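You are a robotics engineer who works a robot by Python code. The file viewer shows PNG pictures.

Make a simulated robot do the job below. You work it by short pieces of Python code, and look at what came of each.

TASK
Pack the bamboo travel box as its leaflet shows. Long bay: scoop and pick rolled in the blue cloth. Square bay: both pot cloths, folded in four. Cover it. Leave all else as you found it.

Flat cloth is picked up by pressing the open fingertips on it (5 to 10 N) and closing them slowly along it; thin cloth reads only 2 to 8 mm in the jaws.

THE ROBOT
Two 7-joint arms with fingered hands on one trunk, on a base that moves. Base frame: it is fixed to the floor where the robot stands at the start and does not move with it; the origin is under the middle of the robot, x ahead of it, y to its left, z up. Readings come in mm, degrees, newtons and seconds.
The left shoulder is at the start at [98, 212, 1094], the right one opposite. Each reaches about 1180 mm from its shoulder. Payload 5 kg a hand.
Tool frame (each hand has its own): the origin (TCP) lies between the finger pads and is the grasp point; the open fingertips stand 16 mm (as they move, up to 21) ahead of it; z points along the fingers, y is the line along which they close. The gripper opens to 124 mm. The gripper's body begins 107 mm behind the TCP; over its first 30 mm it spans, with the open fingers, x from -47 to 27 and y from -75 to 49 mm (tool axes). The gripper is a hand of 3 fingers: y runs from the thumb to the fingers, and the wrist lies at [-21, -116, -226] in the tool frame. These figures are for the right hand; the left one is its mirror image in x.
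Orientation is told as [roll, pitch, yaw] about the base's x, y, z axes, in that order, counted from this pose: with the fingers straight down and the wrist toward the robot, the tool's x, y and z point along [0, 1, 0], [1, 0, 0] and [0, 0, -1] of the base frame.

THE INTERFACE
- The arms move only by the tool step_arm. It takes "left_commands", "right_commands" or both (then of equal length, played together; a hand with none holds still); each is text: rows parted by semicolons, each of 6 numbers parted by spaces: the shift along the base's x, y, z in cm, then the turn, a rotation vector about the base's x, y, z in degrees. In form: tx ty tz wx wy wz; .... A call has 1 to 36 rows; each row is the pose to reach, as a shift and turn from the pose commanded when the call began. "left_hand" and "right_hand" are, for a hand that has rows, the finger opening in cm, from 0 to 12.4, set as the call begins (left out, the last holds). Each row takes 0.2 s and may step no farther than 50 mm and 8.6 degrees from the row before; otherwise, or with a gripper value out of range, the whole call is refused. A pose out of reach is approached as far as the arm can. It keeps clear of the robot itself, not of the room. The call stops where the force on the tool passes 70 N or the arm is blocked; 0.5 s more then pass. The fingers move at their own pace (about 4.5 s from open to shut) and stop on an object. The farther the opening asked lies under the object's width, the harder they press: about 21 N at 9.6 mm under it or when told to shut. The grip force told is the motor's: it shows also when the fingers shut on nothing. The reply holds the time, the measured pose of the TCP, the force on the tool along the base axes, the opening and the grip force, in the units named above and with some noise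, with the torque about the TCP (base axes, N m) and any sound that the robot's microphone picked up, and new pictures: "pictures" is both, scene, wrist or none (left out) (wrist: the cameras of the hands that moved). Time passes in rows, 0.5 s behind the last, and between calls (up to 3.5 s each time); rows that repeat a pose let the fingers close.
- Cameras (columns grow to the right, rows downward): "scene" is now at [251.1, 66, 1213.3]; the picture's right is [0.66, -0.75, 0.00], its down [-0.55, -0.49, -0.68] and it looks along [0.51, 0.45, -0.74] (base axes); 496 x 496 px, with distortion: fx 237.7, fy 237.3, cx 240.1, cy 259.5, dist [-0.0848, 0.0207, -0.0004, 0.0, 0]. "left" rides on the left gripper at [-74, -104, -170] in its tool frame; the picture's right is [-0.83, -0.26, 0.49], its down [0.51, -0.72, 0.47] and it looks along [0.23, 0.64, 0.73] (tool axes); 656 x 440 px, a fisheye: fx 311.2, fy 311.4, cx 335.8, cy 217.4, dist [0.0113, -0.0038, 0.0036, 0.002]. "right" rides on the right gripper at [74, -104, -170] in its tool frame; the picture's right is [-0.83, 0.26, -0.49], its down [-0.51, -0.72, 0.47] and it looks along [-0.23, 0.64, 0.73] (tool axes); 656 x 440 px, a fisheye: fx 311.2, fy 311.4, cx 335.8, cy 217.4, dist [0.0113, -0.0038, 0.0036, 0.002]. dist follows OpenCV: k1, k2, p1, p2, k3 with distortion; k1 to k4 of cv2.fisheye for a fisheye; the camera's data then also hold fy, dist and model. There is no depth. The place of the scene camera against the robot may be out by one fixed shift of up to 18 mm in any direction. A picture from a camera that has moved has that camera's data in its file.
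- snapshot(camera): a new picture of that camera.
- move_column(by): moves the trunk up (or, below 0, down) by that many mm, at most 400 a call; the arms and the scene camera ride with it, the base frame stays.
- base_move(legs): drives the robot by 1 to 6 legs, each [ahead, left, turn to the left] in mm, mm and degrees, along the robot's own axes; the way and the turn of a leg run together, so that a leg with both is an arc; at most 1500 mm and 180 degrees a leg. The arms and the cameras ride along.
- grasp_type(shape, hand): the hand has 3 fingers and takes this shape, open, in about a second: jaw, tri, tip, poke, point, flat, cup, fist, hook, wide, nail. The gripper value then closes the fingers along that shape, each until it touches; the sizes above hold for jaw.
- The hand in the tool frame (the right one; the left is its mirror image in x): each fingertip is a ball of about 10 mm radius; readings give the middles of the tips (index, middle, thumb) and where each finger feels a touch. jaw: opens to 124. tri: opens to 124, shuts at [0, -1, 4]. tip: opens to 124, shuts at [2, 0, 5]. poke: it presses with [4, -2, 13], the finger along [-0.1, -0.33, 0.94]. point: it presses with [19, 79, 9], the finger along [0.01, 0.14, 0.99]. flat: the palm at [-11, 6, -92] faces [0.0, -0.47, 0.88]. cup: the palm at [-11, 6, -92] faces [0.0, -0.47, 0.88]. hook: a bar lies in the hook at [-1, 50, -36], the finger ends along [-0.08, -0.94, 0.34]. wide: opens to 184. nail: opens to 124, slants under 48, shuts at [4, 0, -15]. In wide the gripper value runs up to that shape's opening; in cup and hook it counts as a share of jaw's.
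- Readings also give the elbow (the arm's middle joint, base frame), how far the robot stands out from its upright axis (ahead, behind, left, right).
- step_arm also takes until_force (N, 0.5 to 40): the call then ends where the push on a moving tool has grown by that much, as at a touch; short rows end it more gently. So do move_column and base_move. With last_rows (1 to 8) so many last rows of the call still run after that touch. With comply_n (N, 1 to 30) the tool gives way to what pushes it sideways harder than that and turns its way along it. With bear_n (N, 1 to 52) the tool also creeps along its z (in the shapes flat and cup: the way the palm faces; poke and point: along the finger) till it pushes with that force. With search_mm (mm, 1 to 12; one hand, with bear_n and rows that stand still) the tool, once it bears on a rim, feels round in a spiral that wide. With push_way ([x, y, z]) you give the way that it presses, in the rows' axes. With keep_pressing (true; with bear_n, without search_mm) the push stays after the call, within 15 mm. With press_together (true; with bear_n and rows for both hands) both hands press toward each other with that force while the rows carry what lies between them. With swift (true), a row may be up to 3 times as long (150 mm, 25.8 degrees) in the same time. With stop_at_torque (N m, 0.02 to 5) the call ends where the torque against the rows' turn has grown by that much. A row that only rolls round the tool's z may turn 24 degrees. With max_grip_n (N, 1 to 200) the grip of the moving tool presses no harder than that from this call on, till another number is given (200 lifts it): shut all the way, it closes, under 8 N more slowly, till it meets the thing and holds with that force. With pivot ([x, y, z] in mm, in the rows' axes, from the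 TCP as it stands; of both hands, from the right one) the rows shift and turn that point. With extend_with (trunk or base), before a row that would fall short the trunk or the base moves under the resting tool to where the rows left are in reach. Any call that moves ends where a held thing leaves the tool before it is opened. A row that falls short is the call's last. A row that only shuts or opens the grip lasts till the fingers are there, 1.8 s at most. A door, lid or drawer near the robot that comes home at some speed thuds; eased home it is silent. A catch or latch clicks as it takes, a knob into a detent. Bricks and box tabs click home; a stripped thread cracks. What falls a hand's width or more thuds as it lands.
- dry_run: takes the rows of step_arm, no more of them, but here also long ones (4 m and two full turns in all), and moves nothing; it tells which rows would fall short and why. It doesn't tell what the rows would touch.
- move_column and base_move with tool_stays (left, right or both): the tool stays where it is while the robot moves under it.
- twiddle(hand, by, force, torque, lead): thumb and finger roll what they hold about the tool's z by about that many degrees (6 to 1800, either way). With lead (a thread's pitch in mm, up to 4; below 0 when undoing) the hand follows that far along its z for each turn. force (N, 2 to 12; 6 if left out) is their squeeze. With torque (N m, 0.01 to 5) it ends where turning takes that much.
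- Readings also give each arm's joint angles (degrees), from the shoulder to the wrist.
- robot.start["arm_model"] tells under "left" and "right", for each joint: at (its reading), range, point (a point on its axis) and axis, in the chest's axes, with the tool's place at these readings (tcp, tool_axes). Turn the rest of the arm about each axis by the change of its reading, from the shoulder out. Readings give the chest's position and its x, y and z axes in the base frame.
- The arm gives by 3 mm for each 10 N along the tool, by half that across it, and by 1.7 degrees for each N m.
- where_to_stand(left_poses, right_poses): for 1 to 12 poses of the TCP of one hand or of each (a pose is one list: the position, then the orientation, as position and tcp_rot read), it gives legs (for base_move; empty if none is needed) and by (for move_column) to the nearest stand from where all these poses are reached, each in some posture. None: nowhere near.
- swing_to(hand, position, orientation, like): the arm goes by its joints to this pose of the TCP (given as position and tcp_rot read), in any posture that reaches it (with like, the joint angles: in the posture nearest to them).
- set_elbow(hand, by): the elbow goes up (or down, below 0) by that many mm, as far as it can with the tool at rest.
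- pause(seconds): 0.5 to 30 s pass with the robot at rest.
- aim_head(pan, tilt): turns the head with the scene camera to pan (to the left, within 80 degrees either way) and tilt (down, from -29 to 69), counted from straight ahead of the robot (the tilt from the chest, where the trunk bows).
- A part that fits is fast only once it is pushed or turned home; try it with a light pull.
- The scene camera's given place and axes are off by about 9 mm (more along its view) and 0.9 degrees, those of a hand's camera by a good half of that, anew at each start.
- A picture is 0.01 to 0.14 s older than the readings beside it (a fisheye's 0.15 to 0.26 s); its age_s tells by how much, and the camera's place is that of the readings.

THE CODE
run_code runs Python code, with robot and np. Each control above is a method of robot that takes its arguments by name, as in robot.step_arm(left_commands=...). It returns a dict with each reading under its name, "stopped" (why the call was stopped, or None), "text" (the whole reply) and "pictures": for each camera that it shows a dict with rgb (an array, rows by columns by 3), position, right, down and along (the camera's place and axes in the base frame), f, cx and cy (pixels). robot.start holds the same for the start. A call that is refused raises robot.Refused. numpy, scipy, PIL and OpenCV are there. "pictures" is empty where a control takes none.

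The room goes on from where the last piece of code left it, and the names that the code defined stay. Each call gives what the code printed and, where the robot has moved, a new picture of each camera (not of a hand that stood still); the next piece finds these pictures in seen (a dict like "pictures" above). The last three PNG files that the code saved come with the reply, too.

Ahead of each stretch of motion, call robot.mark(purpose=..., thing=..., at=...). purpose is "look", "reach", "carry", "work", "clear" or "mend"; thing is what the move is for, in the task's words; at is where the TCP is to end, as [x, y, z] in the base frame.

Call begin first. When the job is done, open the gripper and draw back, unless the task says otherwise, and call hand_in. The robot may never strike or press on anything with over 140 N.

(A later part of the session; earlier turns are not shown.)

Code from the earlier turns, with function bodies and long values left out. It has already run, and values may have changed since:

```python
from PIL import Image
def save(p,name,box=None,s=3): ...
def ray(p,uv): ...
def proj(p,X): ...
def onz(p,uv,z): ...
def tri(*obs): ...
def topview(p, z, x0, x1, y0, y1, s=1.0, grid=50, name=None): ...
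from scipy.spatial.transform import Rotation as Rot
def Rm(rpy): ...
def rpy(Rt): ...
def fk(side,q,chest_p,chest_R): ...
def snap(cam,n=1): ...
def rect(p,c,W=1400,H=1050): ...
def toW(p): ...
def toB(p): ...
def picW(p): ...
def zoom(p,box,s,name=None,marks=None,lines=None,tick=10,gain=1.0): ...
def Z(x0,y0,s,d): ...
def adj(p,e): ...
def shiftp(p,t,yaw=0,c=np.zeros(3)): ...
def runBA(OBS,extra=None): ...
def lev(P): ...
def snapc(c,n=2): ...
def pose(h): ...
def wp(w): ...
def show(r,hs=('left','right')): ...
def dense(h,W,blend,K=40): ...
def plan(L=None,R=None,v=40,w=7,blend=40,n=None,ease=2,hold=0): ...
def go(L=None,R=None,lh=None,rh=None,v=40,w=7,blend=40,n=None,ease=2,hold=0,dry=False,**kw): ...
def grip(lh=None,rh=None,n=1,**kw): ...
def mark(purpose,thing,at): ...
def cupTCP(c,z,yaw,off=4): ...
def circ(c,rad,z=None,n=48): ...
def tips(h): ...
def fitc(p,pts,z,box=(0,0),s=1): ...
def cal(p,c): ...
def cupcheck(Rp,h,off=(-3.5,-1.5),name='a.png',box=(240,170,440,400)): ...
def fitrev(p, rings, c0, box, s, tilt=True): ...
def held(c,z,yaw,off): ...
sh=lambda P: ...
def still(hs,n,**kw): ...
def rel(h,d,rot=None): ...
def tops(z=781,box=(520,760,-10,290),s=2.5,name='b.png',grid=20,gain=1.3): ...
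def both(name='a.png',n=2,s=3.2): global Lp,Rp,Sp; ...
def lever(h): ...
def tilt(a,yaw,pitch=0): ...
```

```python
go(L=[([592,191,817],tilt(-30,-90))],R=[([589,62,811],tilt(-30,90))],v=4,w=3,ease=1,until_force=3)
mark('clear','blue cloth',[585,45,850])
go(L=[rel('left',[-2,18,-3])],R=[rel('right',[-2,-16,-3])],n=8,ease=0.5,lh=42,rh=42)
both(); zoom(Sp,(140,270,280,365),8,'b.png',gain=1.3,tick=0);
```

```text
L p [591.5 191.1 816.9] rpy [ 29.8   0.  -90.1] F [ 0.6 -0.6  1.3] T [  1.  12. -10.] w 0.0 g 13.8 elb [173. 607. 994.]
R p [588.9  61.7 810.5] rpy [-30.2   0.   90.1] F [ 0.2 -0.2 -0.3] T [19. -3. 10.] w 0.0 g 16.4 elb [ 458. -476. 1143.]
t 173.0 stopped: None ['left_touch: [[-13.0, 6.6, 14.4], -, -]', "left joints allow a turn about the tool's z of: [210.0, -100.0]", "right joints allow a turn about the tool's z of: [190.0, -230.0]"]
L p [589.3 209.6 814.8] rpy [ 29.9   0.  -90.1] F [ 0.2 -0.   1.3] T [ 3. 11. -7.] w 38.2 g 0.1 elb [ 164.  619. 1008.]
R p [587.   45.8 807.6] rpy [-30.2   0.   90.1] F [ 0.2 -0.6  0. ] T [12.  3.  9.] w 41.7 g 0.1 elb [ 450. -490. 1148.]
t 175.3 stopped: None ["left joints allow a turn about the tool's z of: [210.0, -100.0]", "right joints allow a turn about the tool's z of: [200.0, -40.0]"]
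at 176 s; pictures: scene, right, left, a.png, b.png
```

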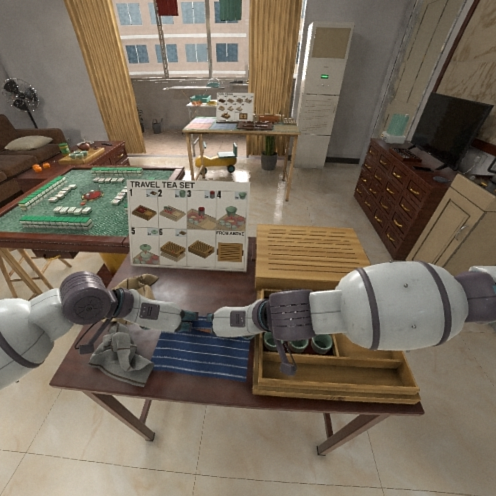

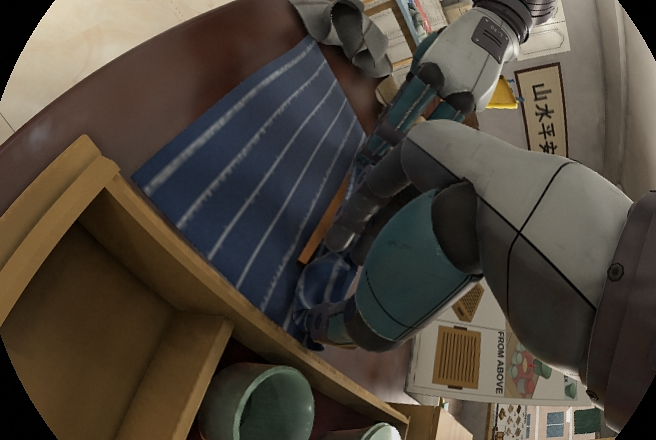

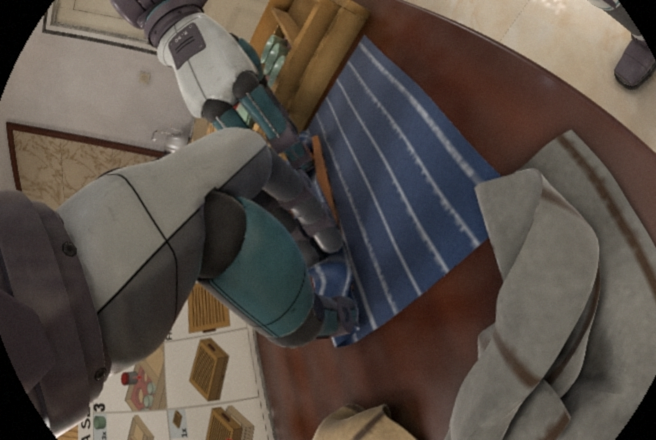

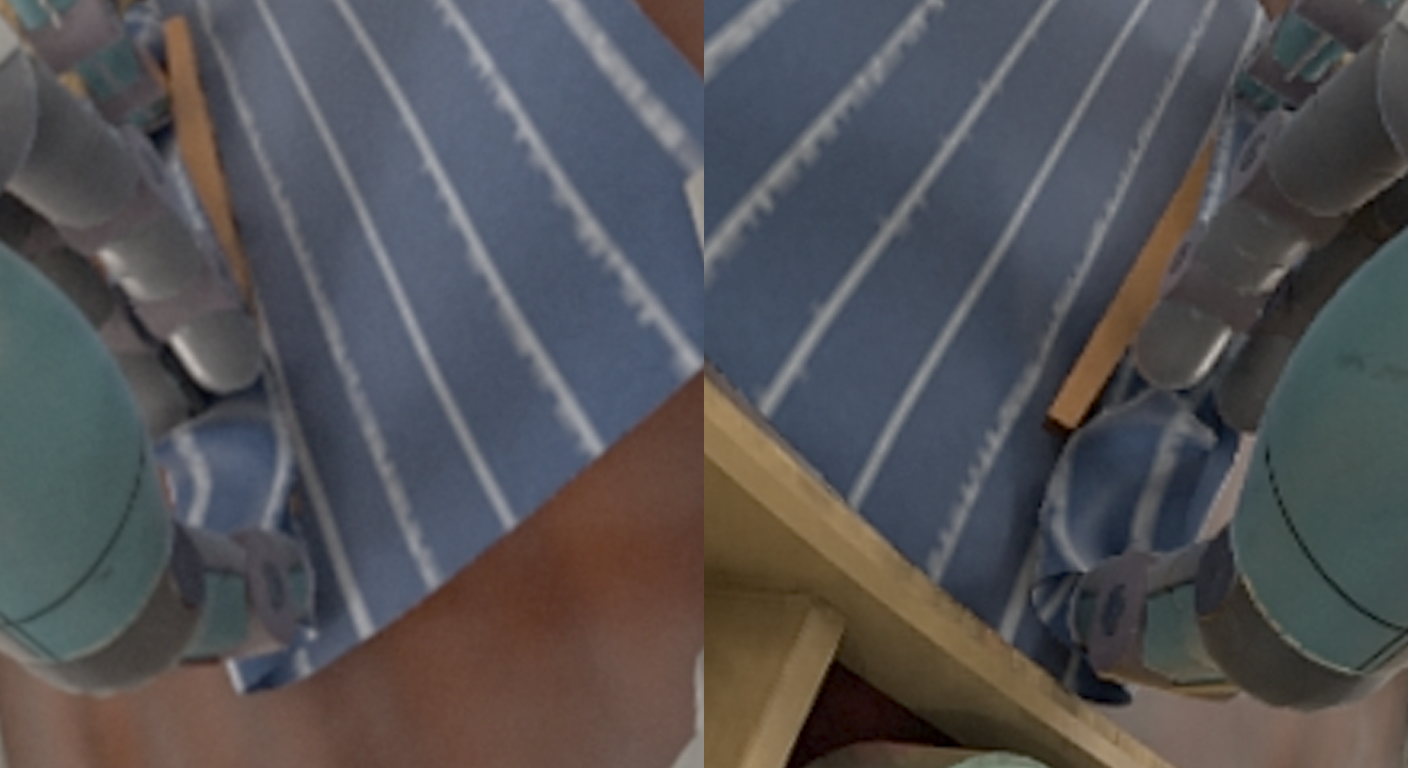

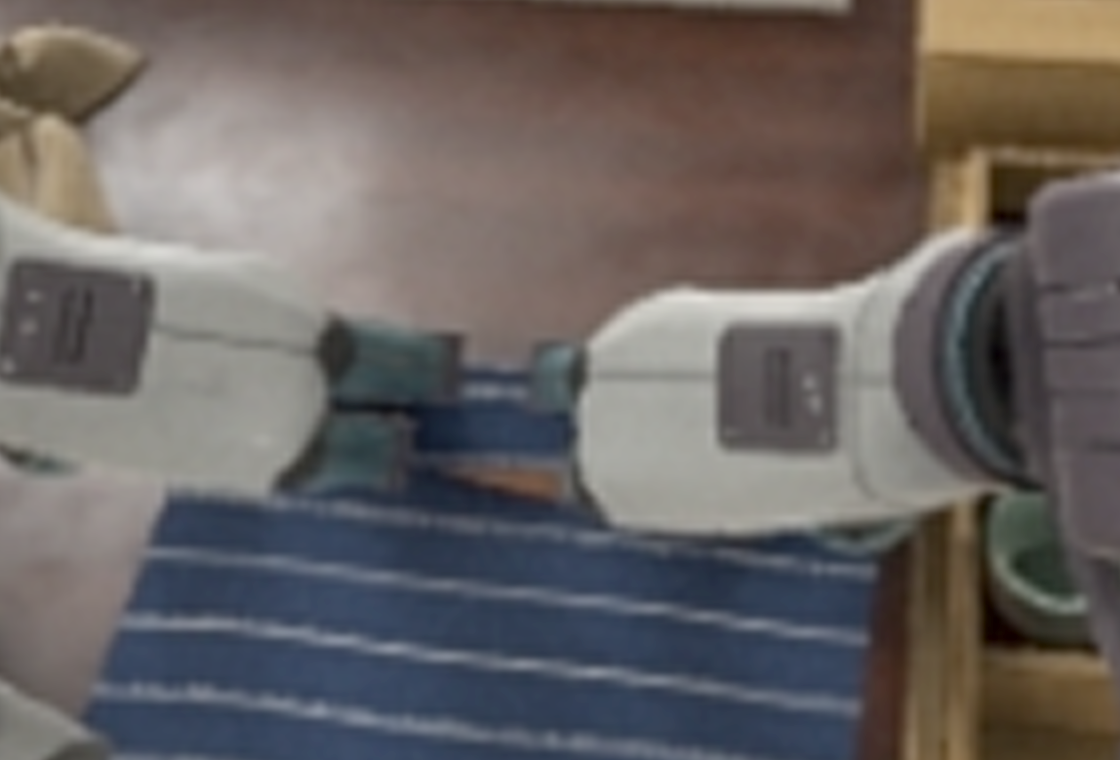

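```python
mark('reach','blue cloth',[500,50,880])
Lw=[rel('left',[-14,0,32]),[545,250,905,0,0,-50],[520,255,905,0,0,-15]]
Rw=[rel('right',[-14,0,32]),[545,40,905,0,0,50],[520,20,905,0,0,15]]
go(L=Lw,R=Rw,v=[16,30,30],w=8,blend=15)
Lp=snapc('left');Rp=snapc('right');Sp=snapc('scene',3)
tops(z=786,box=(430,680,-10,290),name='a.png'); zoom(Sp,(120,285,280,400),7,'b.png',gain=1.3,tick=0);
```

```text
L p [520.4 255.2 904.4] rpy [  0.    0.3 -14.9] F [ 0.3  0.  -0.1] T [-1.  6. -2.] w 42.6 g 0.0 elb [ 138.  636. 1033.]
R p [520.1  19.9 904.1] rpy [ 0.2 -0.2 14.9] F [ 0.2  0.3 -0.1] T [-4.  1.  0.] w 41.7 g 0.0 elb [ 456. -472. 1125.]
t 178.9 stopped: None ["left joints allow a turn about the tool's z of: [230.0, -20.0]", "right joints allow a turn about the tool's z of: [80.0, -260.0]"]
at 179 s; pictures: scene, right, left, a.png, b.png
```

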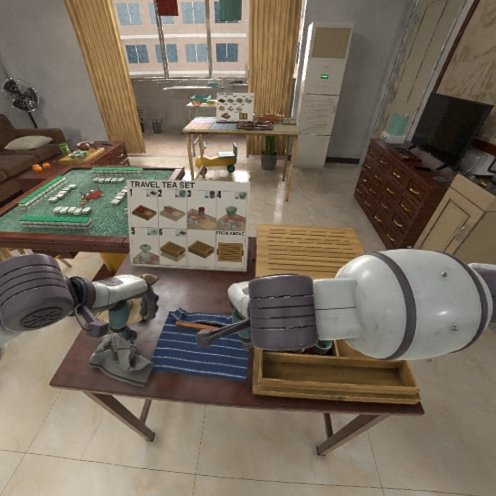

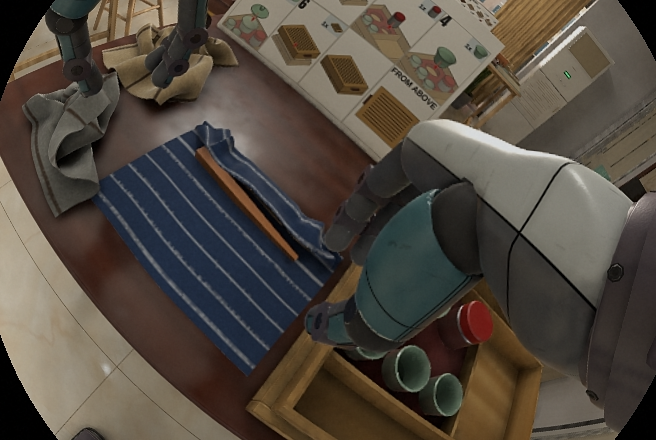

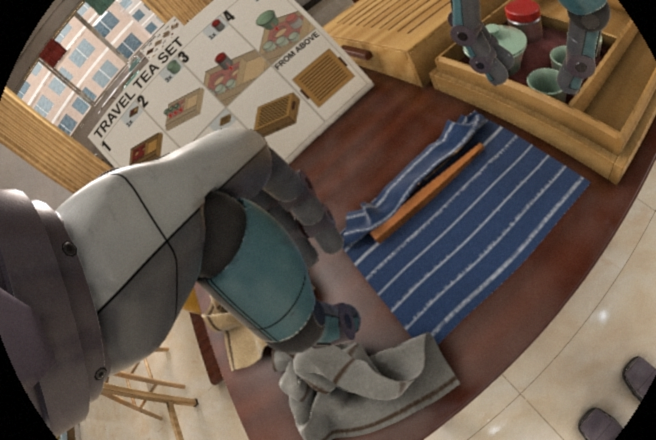

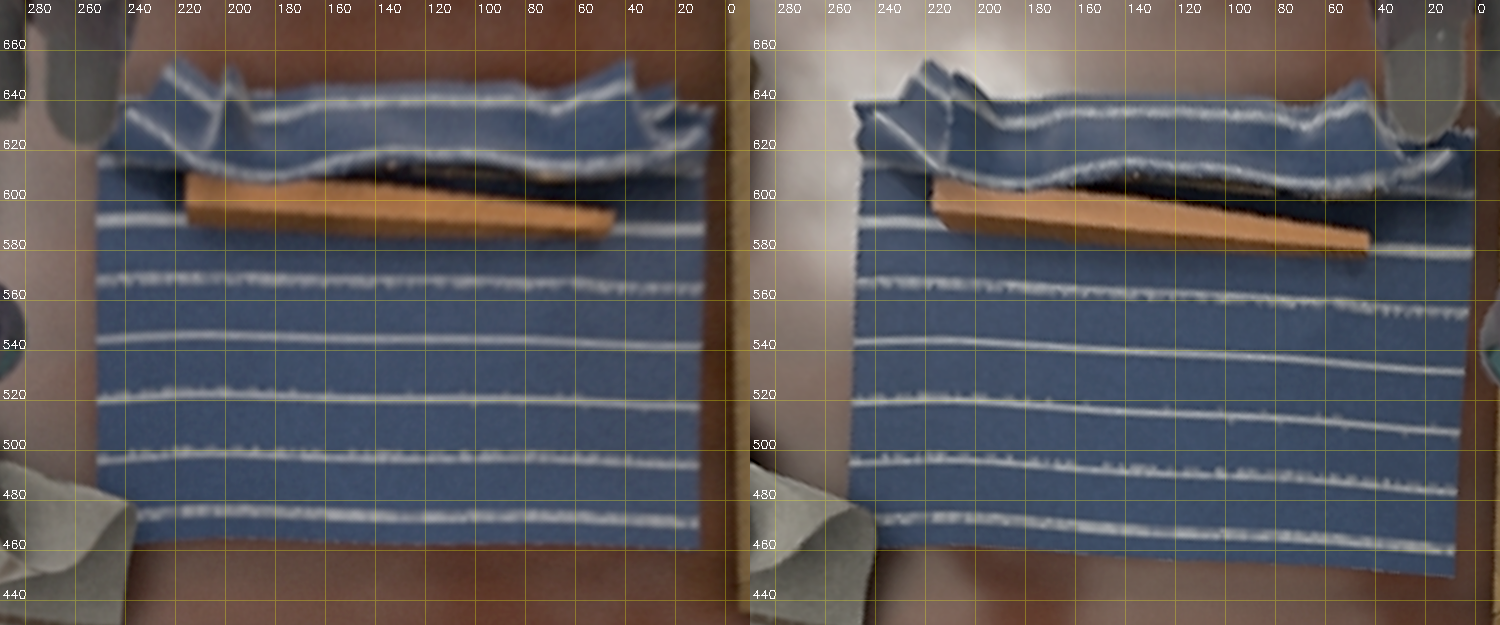

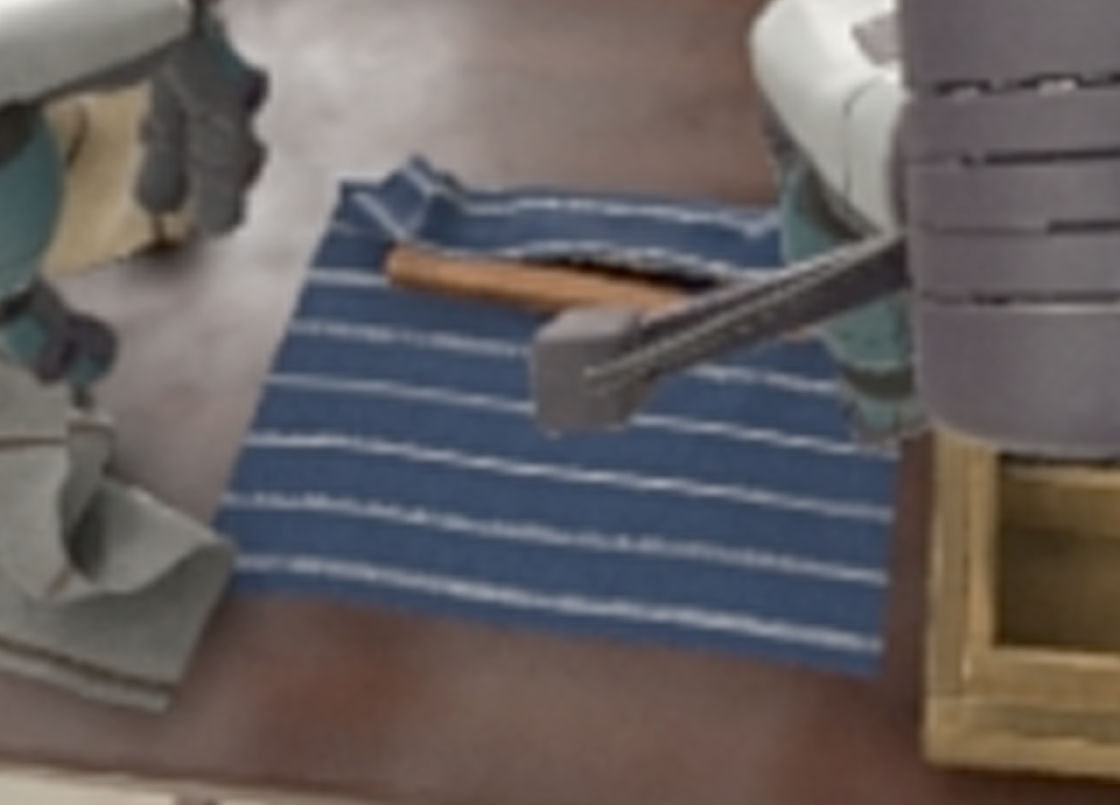

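```python
Lp=snapc('left',5);Rp=snapc('right',5)
zoom(Lp,(330,100,510,270),7,'a.png',gain=1.7); zoom(Rp,(180,110,360,290),7,'b.png',gain=1.7);
```

```text
at 179 s; pictures: a.png, b.png
```

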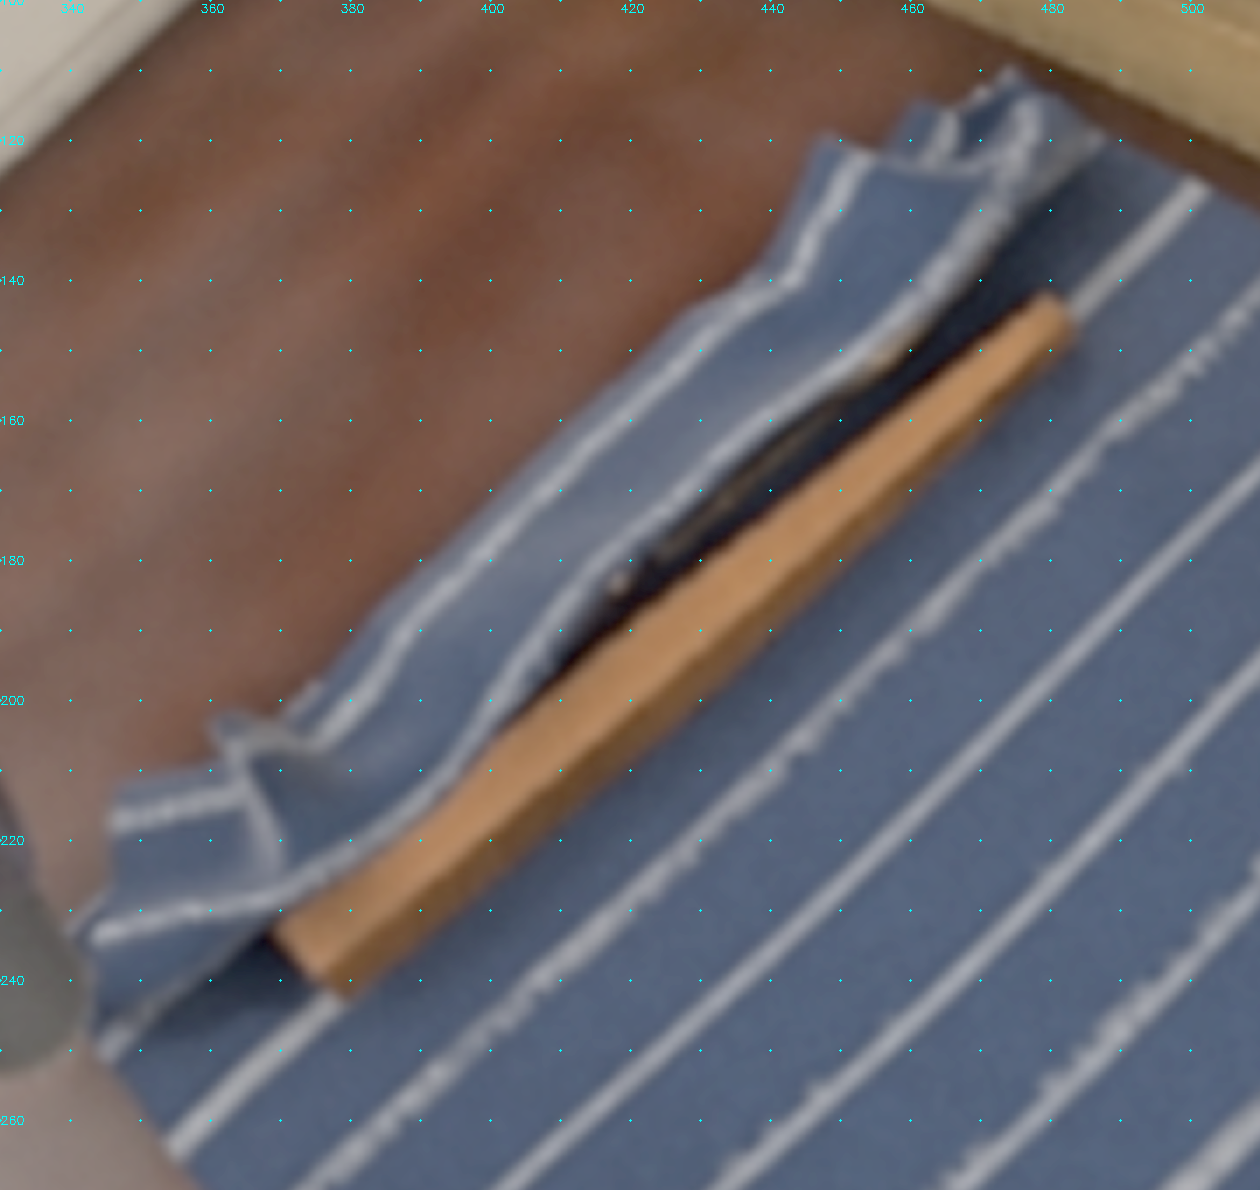

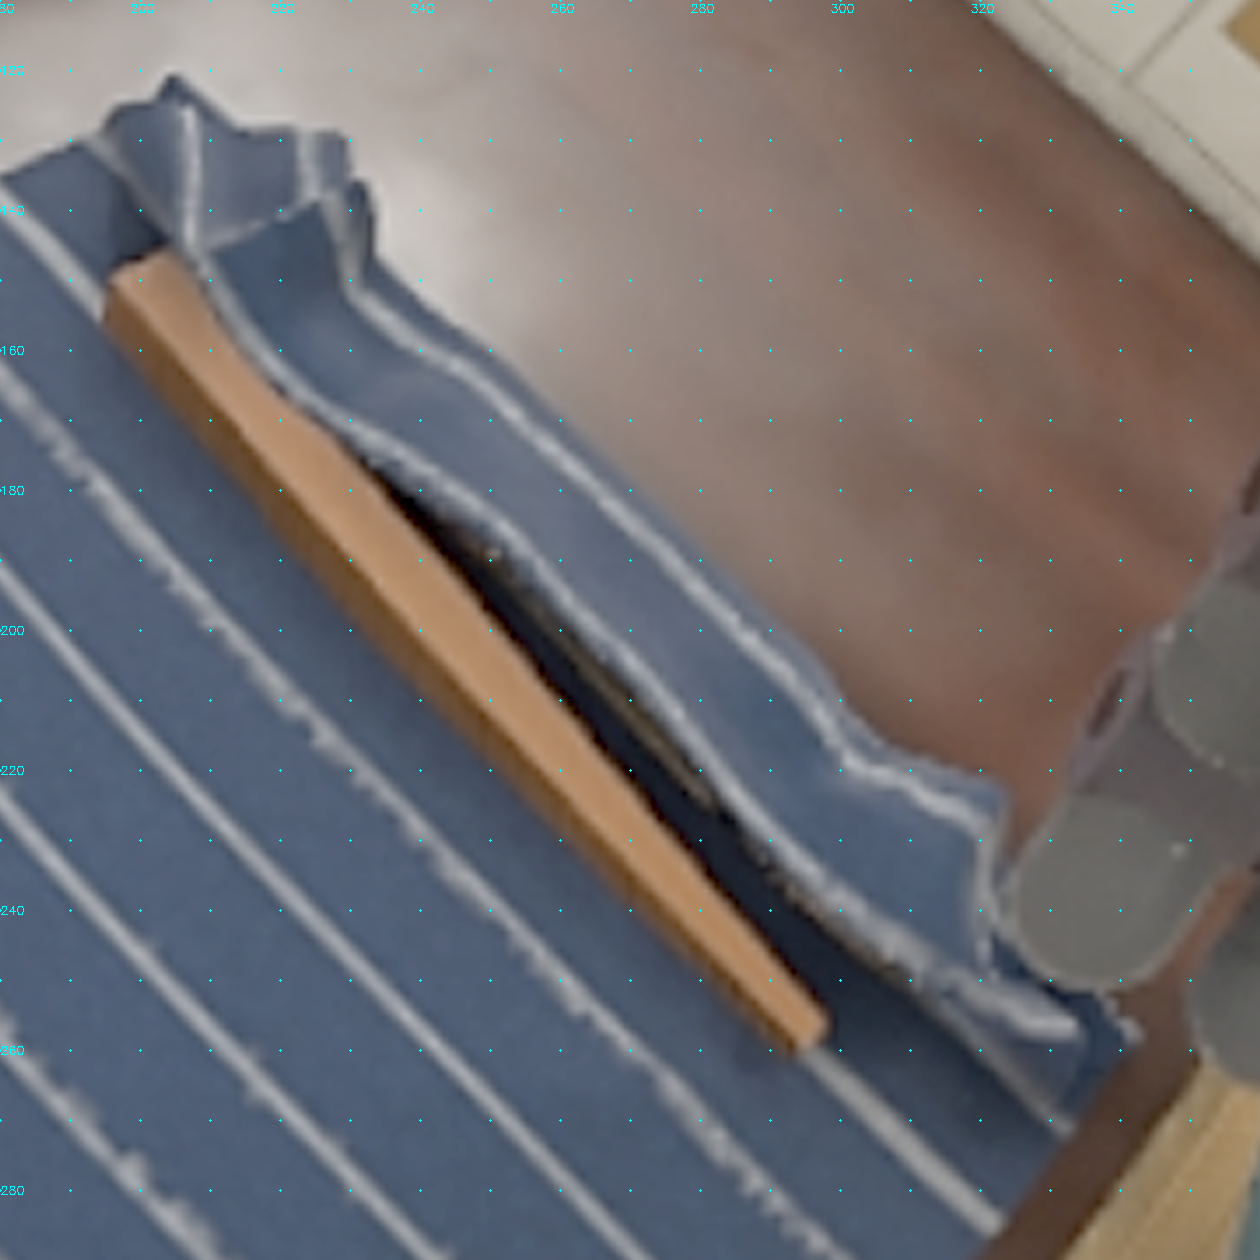

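```python
A=Z(330,100,7,dict(r5=(1205,185),pkL=(275,932),pkR=(1050,292),cL=(118,783),rL=(215,715),sL=(110,825),s2L=(95,938),cR=(822,133),sR=(862,153),fL=(100,1060),fR=(1100,140),s2R=(1025,105)))
Bq=Z(180,110,7,dict(r5=(997,1228),pkL=(170,247),pkR=(828,1018),cL=(345,133),rL=(360,180),sL=(305,132),s2L=(186,108),cR=(1005,790),sR=(990,830),fL=(88,135),fR=(1075,1132),s2R=(1075,1030)))
d=onz(Rp,Bq['r5'],781)-onz(Lp,A['r5'],781); print(d)
Ls=shiftp(Lp,d)
for k in A: print(k,tri((Ls,A[k]),(Rp,Bq[k])))
```

```text
[-8.5 -4.5  0. ]
r5 (array([582.2,   0.2, 781. ]), array([0., 0.]))
pkL (array([599.5, 211. , 794.2]), array([3.2, 3.2]))
pkR (array([581.6,  43.5, 794. ]), array([0.5, 0.5]))
cL (array([646.5, 213.9, 793.2]), array([2.8, 2.8]))
rL (array([624.9, 194.3, 812.3]), array([2., 2.]))
sL (array([643. , 220. , 790.1]), array([2.6, 2.6]))
s2L (array([624.2, 234.3, 793.8]), array([3.1, 3.1]))
cR (array([628.7,  46.3, 808.2]), array([0.1, 0.1]))
sR (array([622.8,  43.7, 804.5]), array([0.6, 0.6]))
fL (array([615.6, 248.3, 779.2]), array([3.3, 3.3]))
fR (array([611. ,  -2.6, 774.3]), array([0.5, 0.5]))
s2R (array([614. ,  11. , 792.7]), array([0.1, 0.1]))
at 179 s; pictures: none, as the robot has not moved
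```

```python
print(onz(Lp,A['rL'],816),onz(Lp,A['cL'],797),onz(Lp,A['pkL'],798))
def LR(x,z,pitch,yl=200,yr=47,yaw=14,dl=(5,5)):
    return dict(L=[x+dl[0],yl,z+dl[1],0,pitch,-yaw],R=[x,yr,z,0,pitch,yaw])
def go2(ws,**kw): return go(L=[w['L'] for w in ws],R=[w['R'] for w in ws],**kw)
mark('mend','blue cloth',[620,47,812])
go2([LR(634,850,11),LR(634,811,11)],v=[30,12],blend=20,lh=24,rh=24)
both(s=3.2)
Image.fromarray(np.hstack([zoom(Lp,(420,0,640,220),3.2,gain=1.6,tick=0),zoom(Rp,(30,0,250,220),3.2,gain=1.6,tick=0)])).save('b.png')
```

```text
[627.5 199.1 816. ] [647.9 218.3 797. ] [601.2 215.5 798. ]
L p [639.  199.6 815.9] rpy [  0.1  10.7 -14. ] F [ 0.2  0.1 -0.4] T [-4.  3.  1.] w 24.4 g 0.1 elb [263. 528. 937.]
R p [634.   47.5 811.8] rpy [ 0.  11.1 14. ] F [-0.1  0.3  0.5] T [-5. -1.  1.] w 22.6 g 0.0 elb [ 478. -422. 1100.]
t 181.2 stopped: None ["left joints allow a turn about the tool's z of: [210.0, -40.0]", "right joints allow a turn about the tool's z of: [50.0, -220.0]"]
at 181 s; pictures: scene, right, left, a.png, b.png
```

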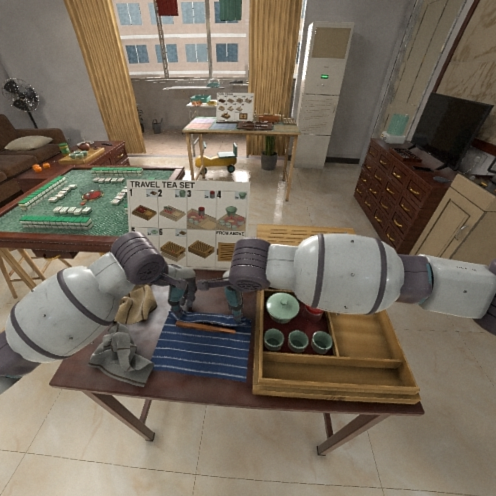

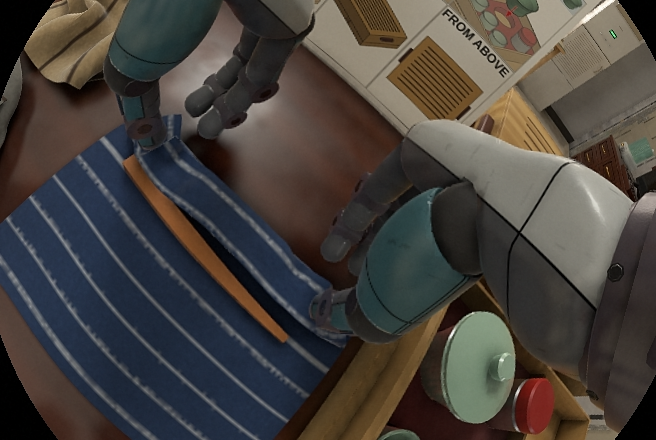

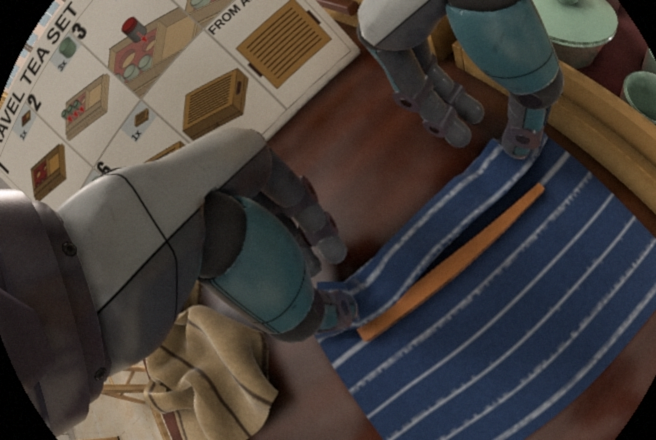

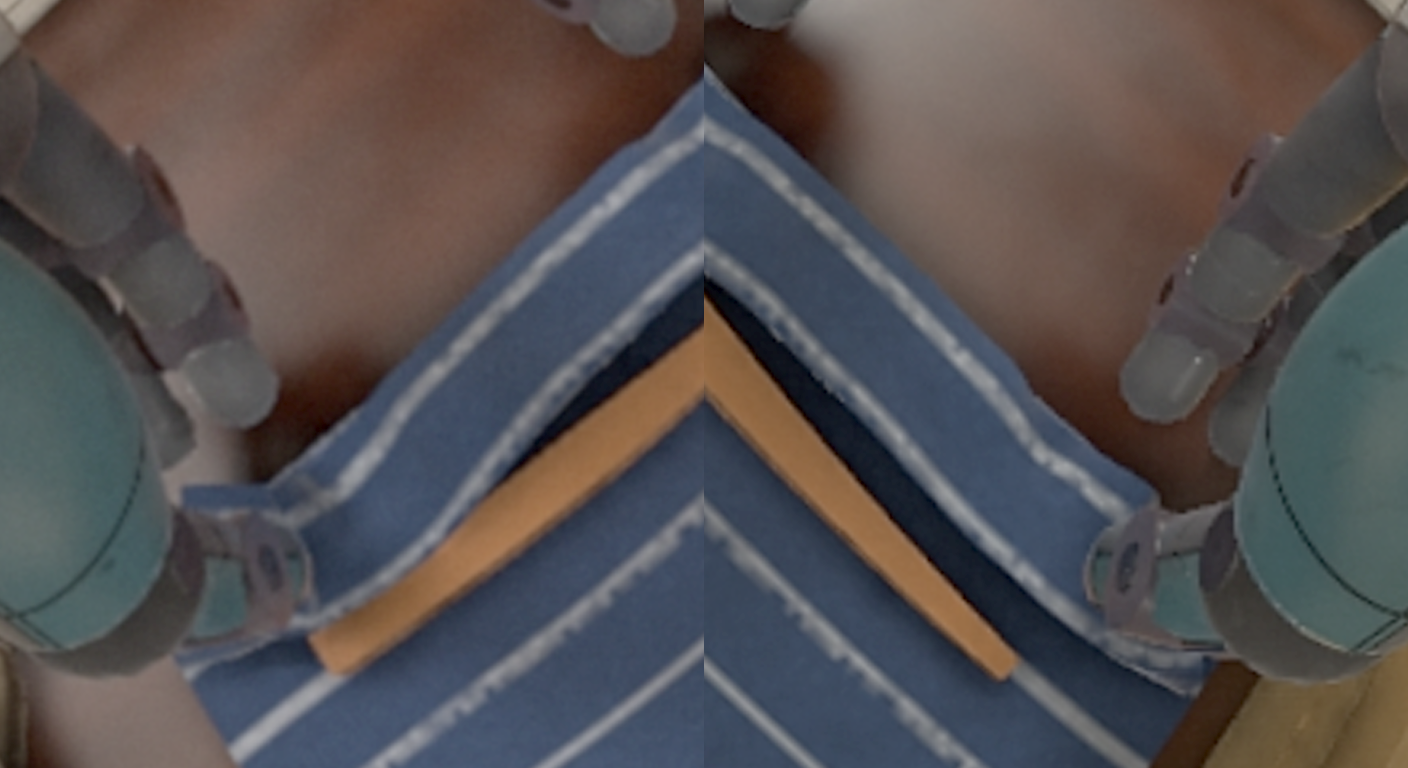

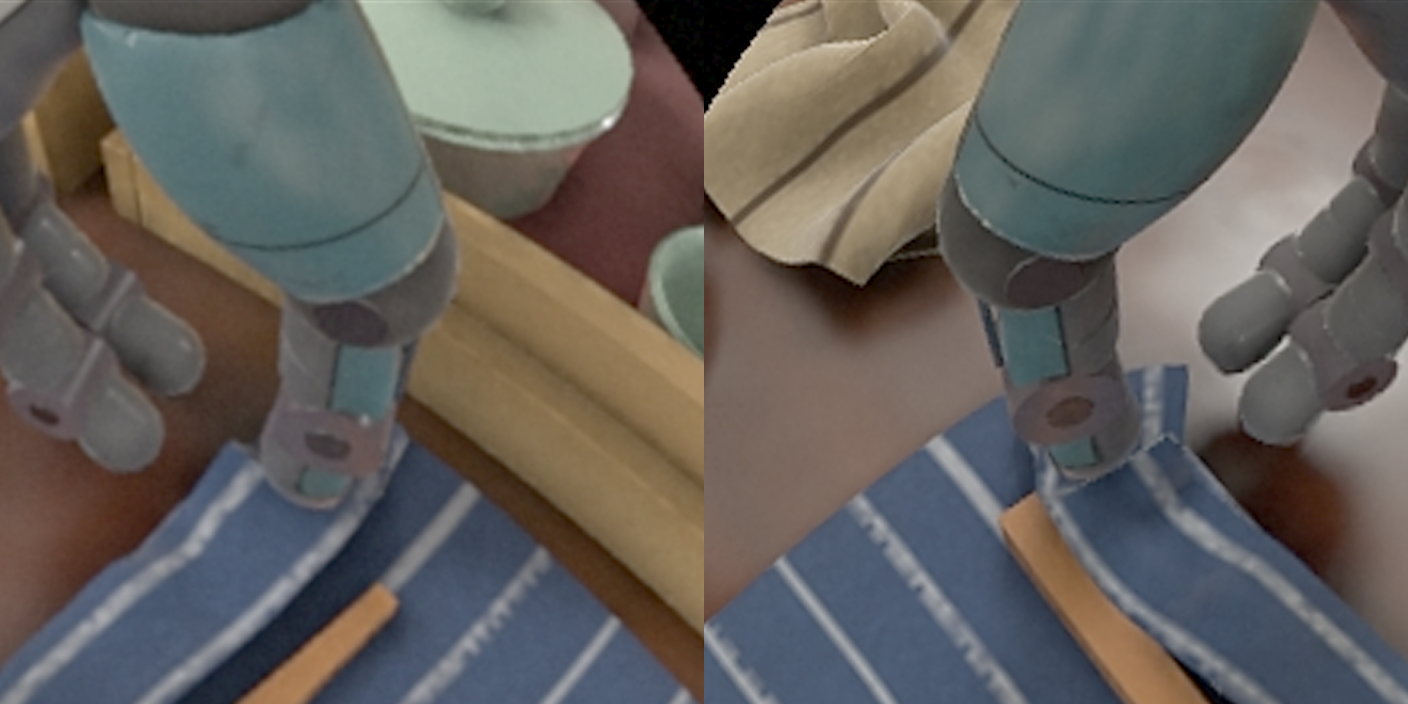

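```python
go2([LR(620,812,15)],n=3,ease=0.5)
go2([LR(606,812,9)],n=6,ease=0.5,hold=2,lh=0,rh=0,max_grip_n=12)
def cross(name='b.png',s=3.2):
    Image.fromarray(np.hstack([zoom(Lp,(420,0,640,220),s,gain=1.6,tick=0),zoom(Rp,(30,0,250,220),s,gain=1.6,tick=0)])).save(name)
both(); cross()
```

```text
L p [625.1 200.4 816.6] rpy [ -0.3  15.2 -14. ] F [ 0.5 -0.  -0.7] T [-3.  8.  1.] w 24.4 g 0.1 elb [268. 525. 939.]
R p [620.3  46.6 811.5] rpy [ 0.  14.9 14. ] F [0.  0.5 0.2] T [-8.  1.  0.] w 22.6 g 0.0 elb [ 480. -418. 1100.]
t 182.1 stopped: None ["left joints allow a turn about the tool's z of: [210.0, -40.0]", "right joints allow a turn about the tool's z of: [40.0, -220.0]"]
L p [610.9 199.4 817.7] rpy [ -0.    9.1 -14. ] F [0.6 0.1 0.1] T [-4.  9. -1.] w 0.0 g 12.3 elb [239. 542. 939.]
R p [606.   47.2 812.7] rpy [ 0.1  9.1 14. ] F [0.  0.2 0.2] T [-4.  1.  1.] w 0.0 g 12.1 elb [ 471. -429. 1096.]
t 184.1 stopped: None ["left joints allow a turn about the tool's z of: [220.0, -50.0]", "right joints allow a turn about the tool's z of: [100.0, -230.0]"]
at 185 s; pictures: scene, right, left, a.png, b.png
```

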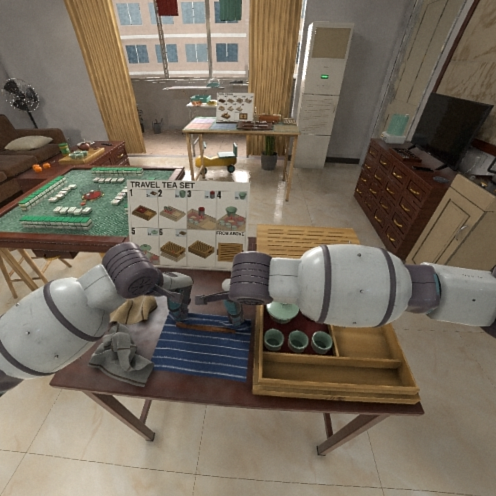

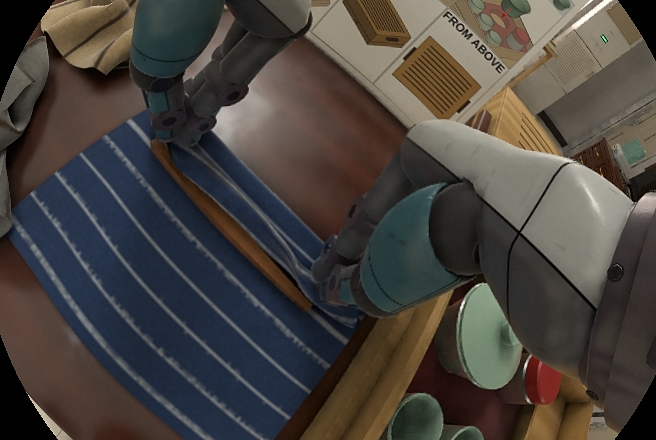

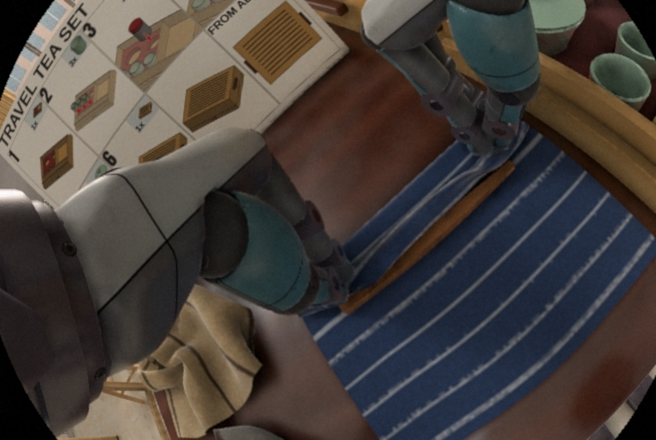

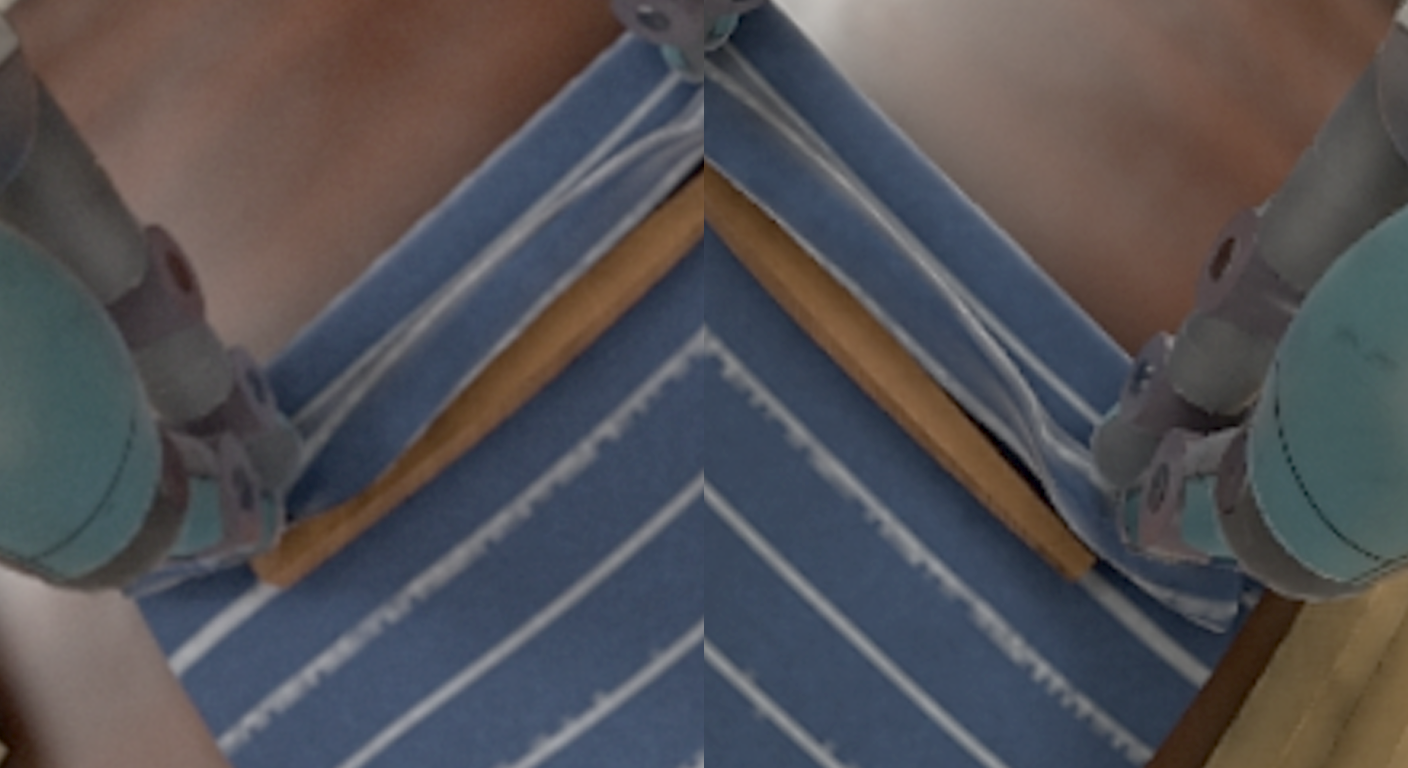

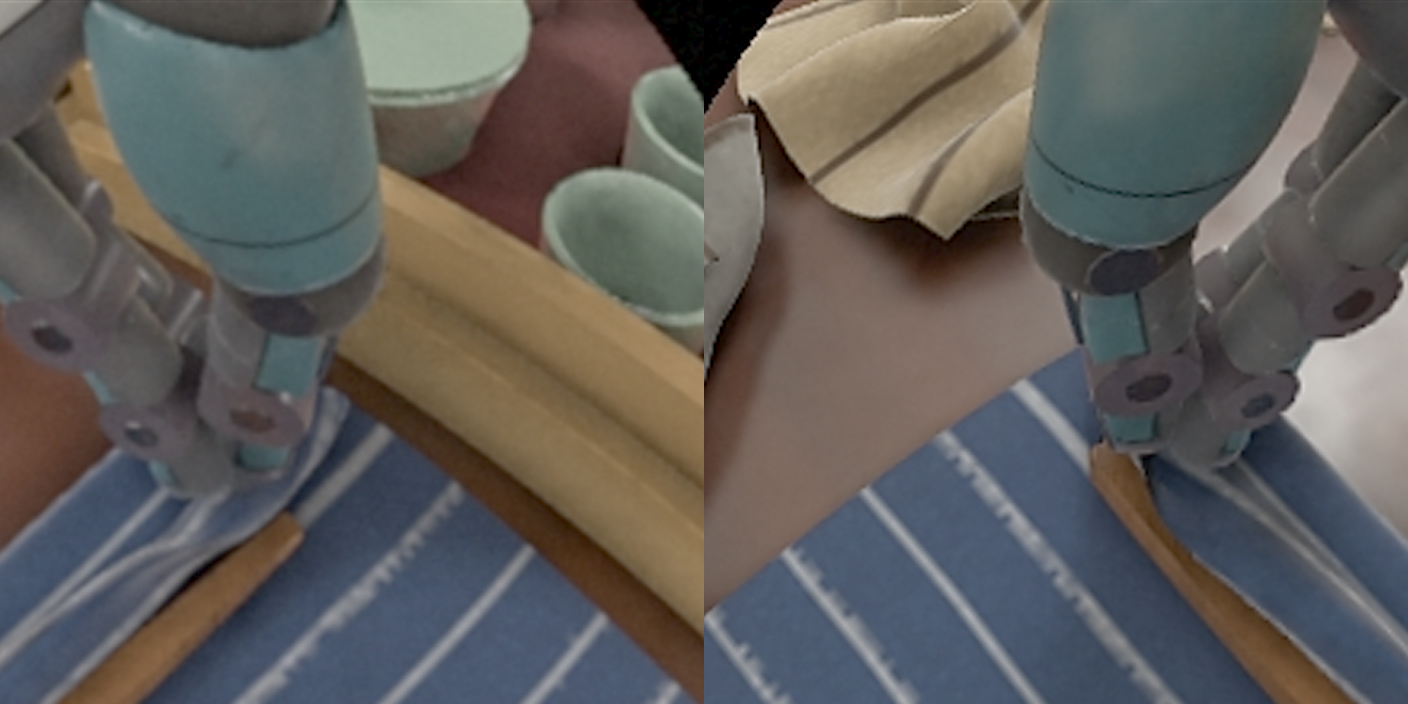

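```python
go2([LR(594,820,2),LR(574,812,-6)],v=6,w=4,ease=1,blend=8)
both(); cross()
```

```text
L p [578.8 200.1 817.5] rpy [  0.2  -6.2 -14. ] F [0.3 0.4 0.2] T [-5.  6. -6.] w 0.0 g 11.9 elb [158. 578. 947.]
R p [573.4  46.6 811.6] rpy [-0.2 -5.9 14.1] F [-0.2  0.1 -0.3] T [-1. -8.  0.] w 0.0 g 3.0 elb [ 451. -448. 1070.]
t 189.3 stopped: None ["left joints allow a turn about the tool's z of: [240.0, -60.0]", "right joints allow a turn about the tool's z of: [80.0, -70.0]"]
at 191 s; pictures: scene, right, left, a.png, b.png
```

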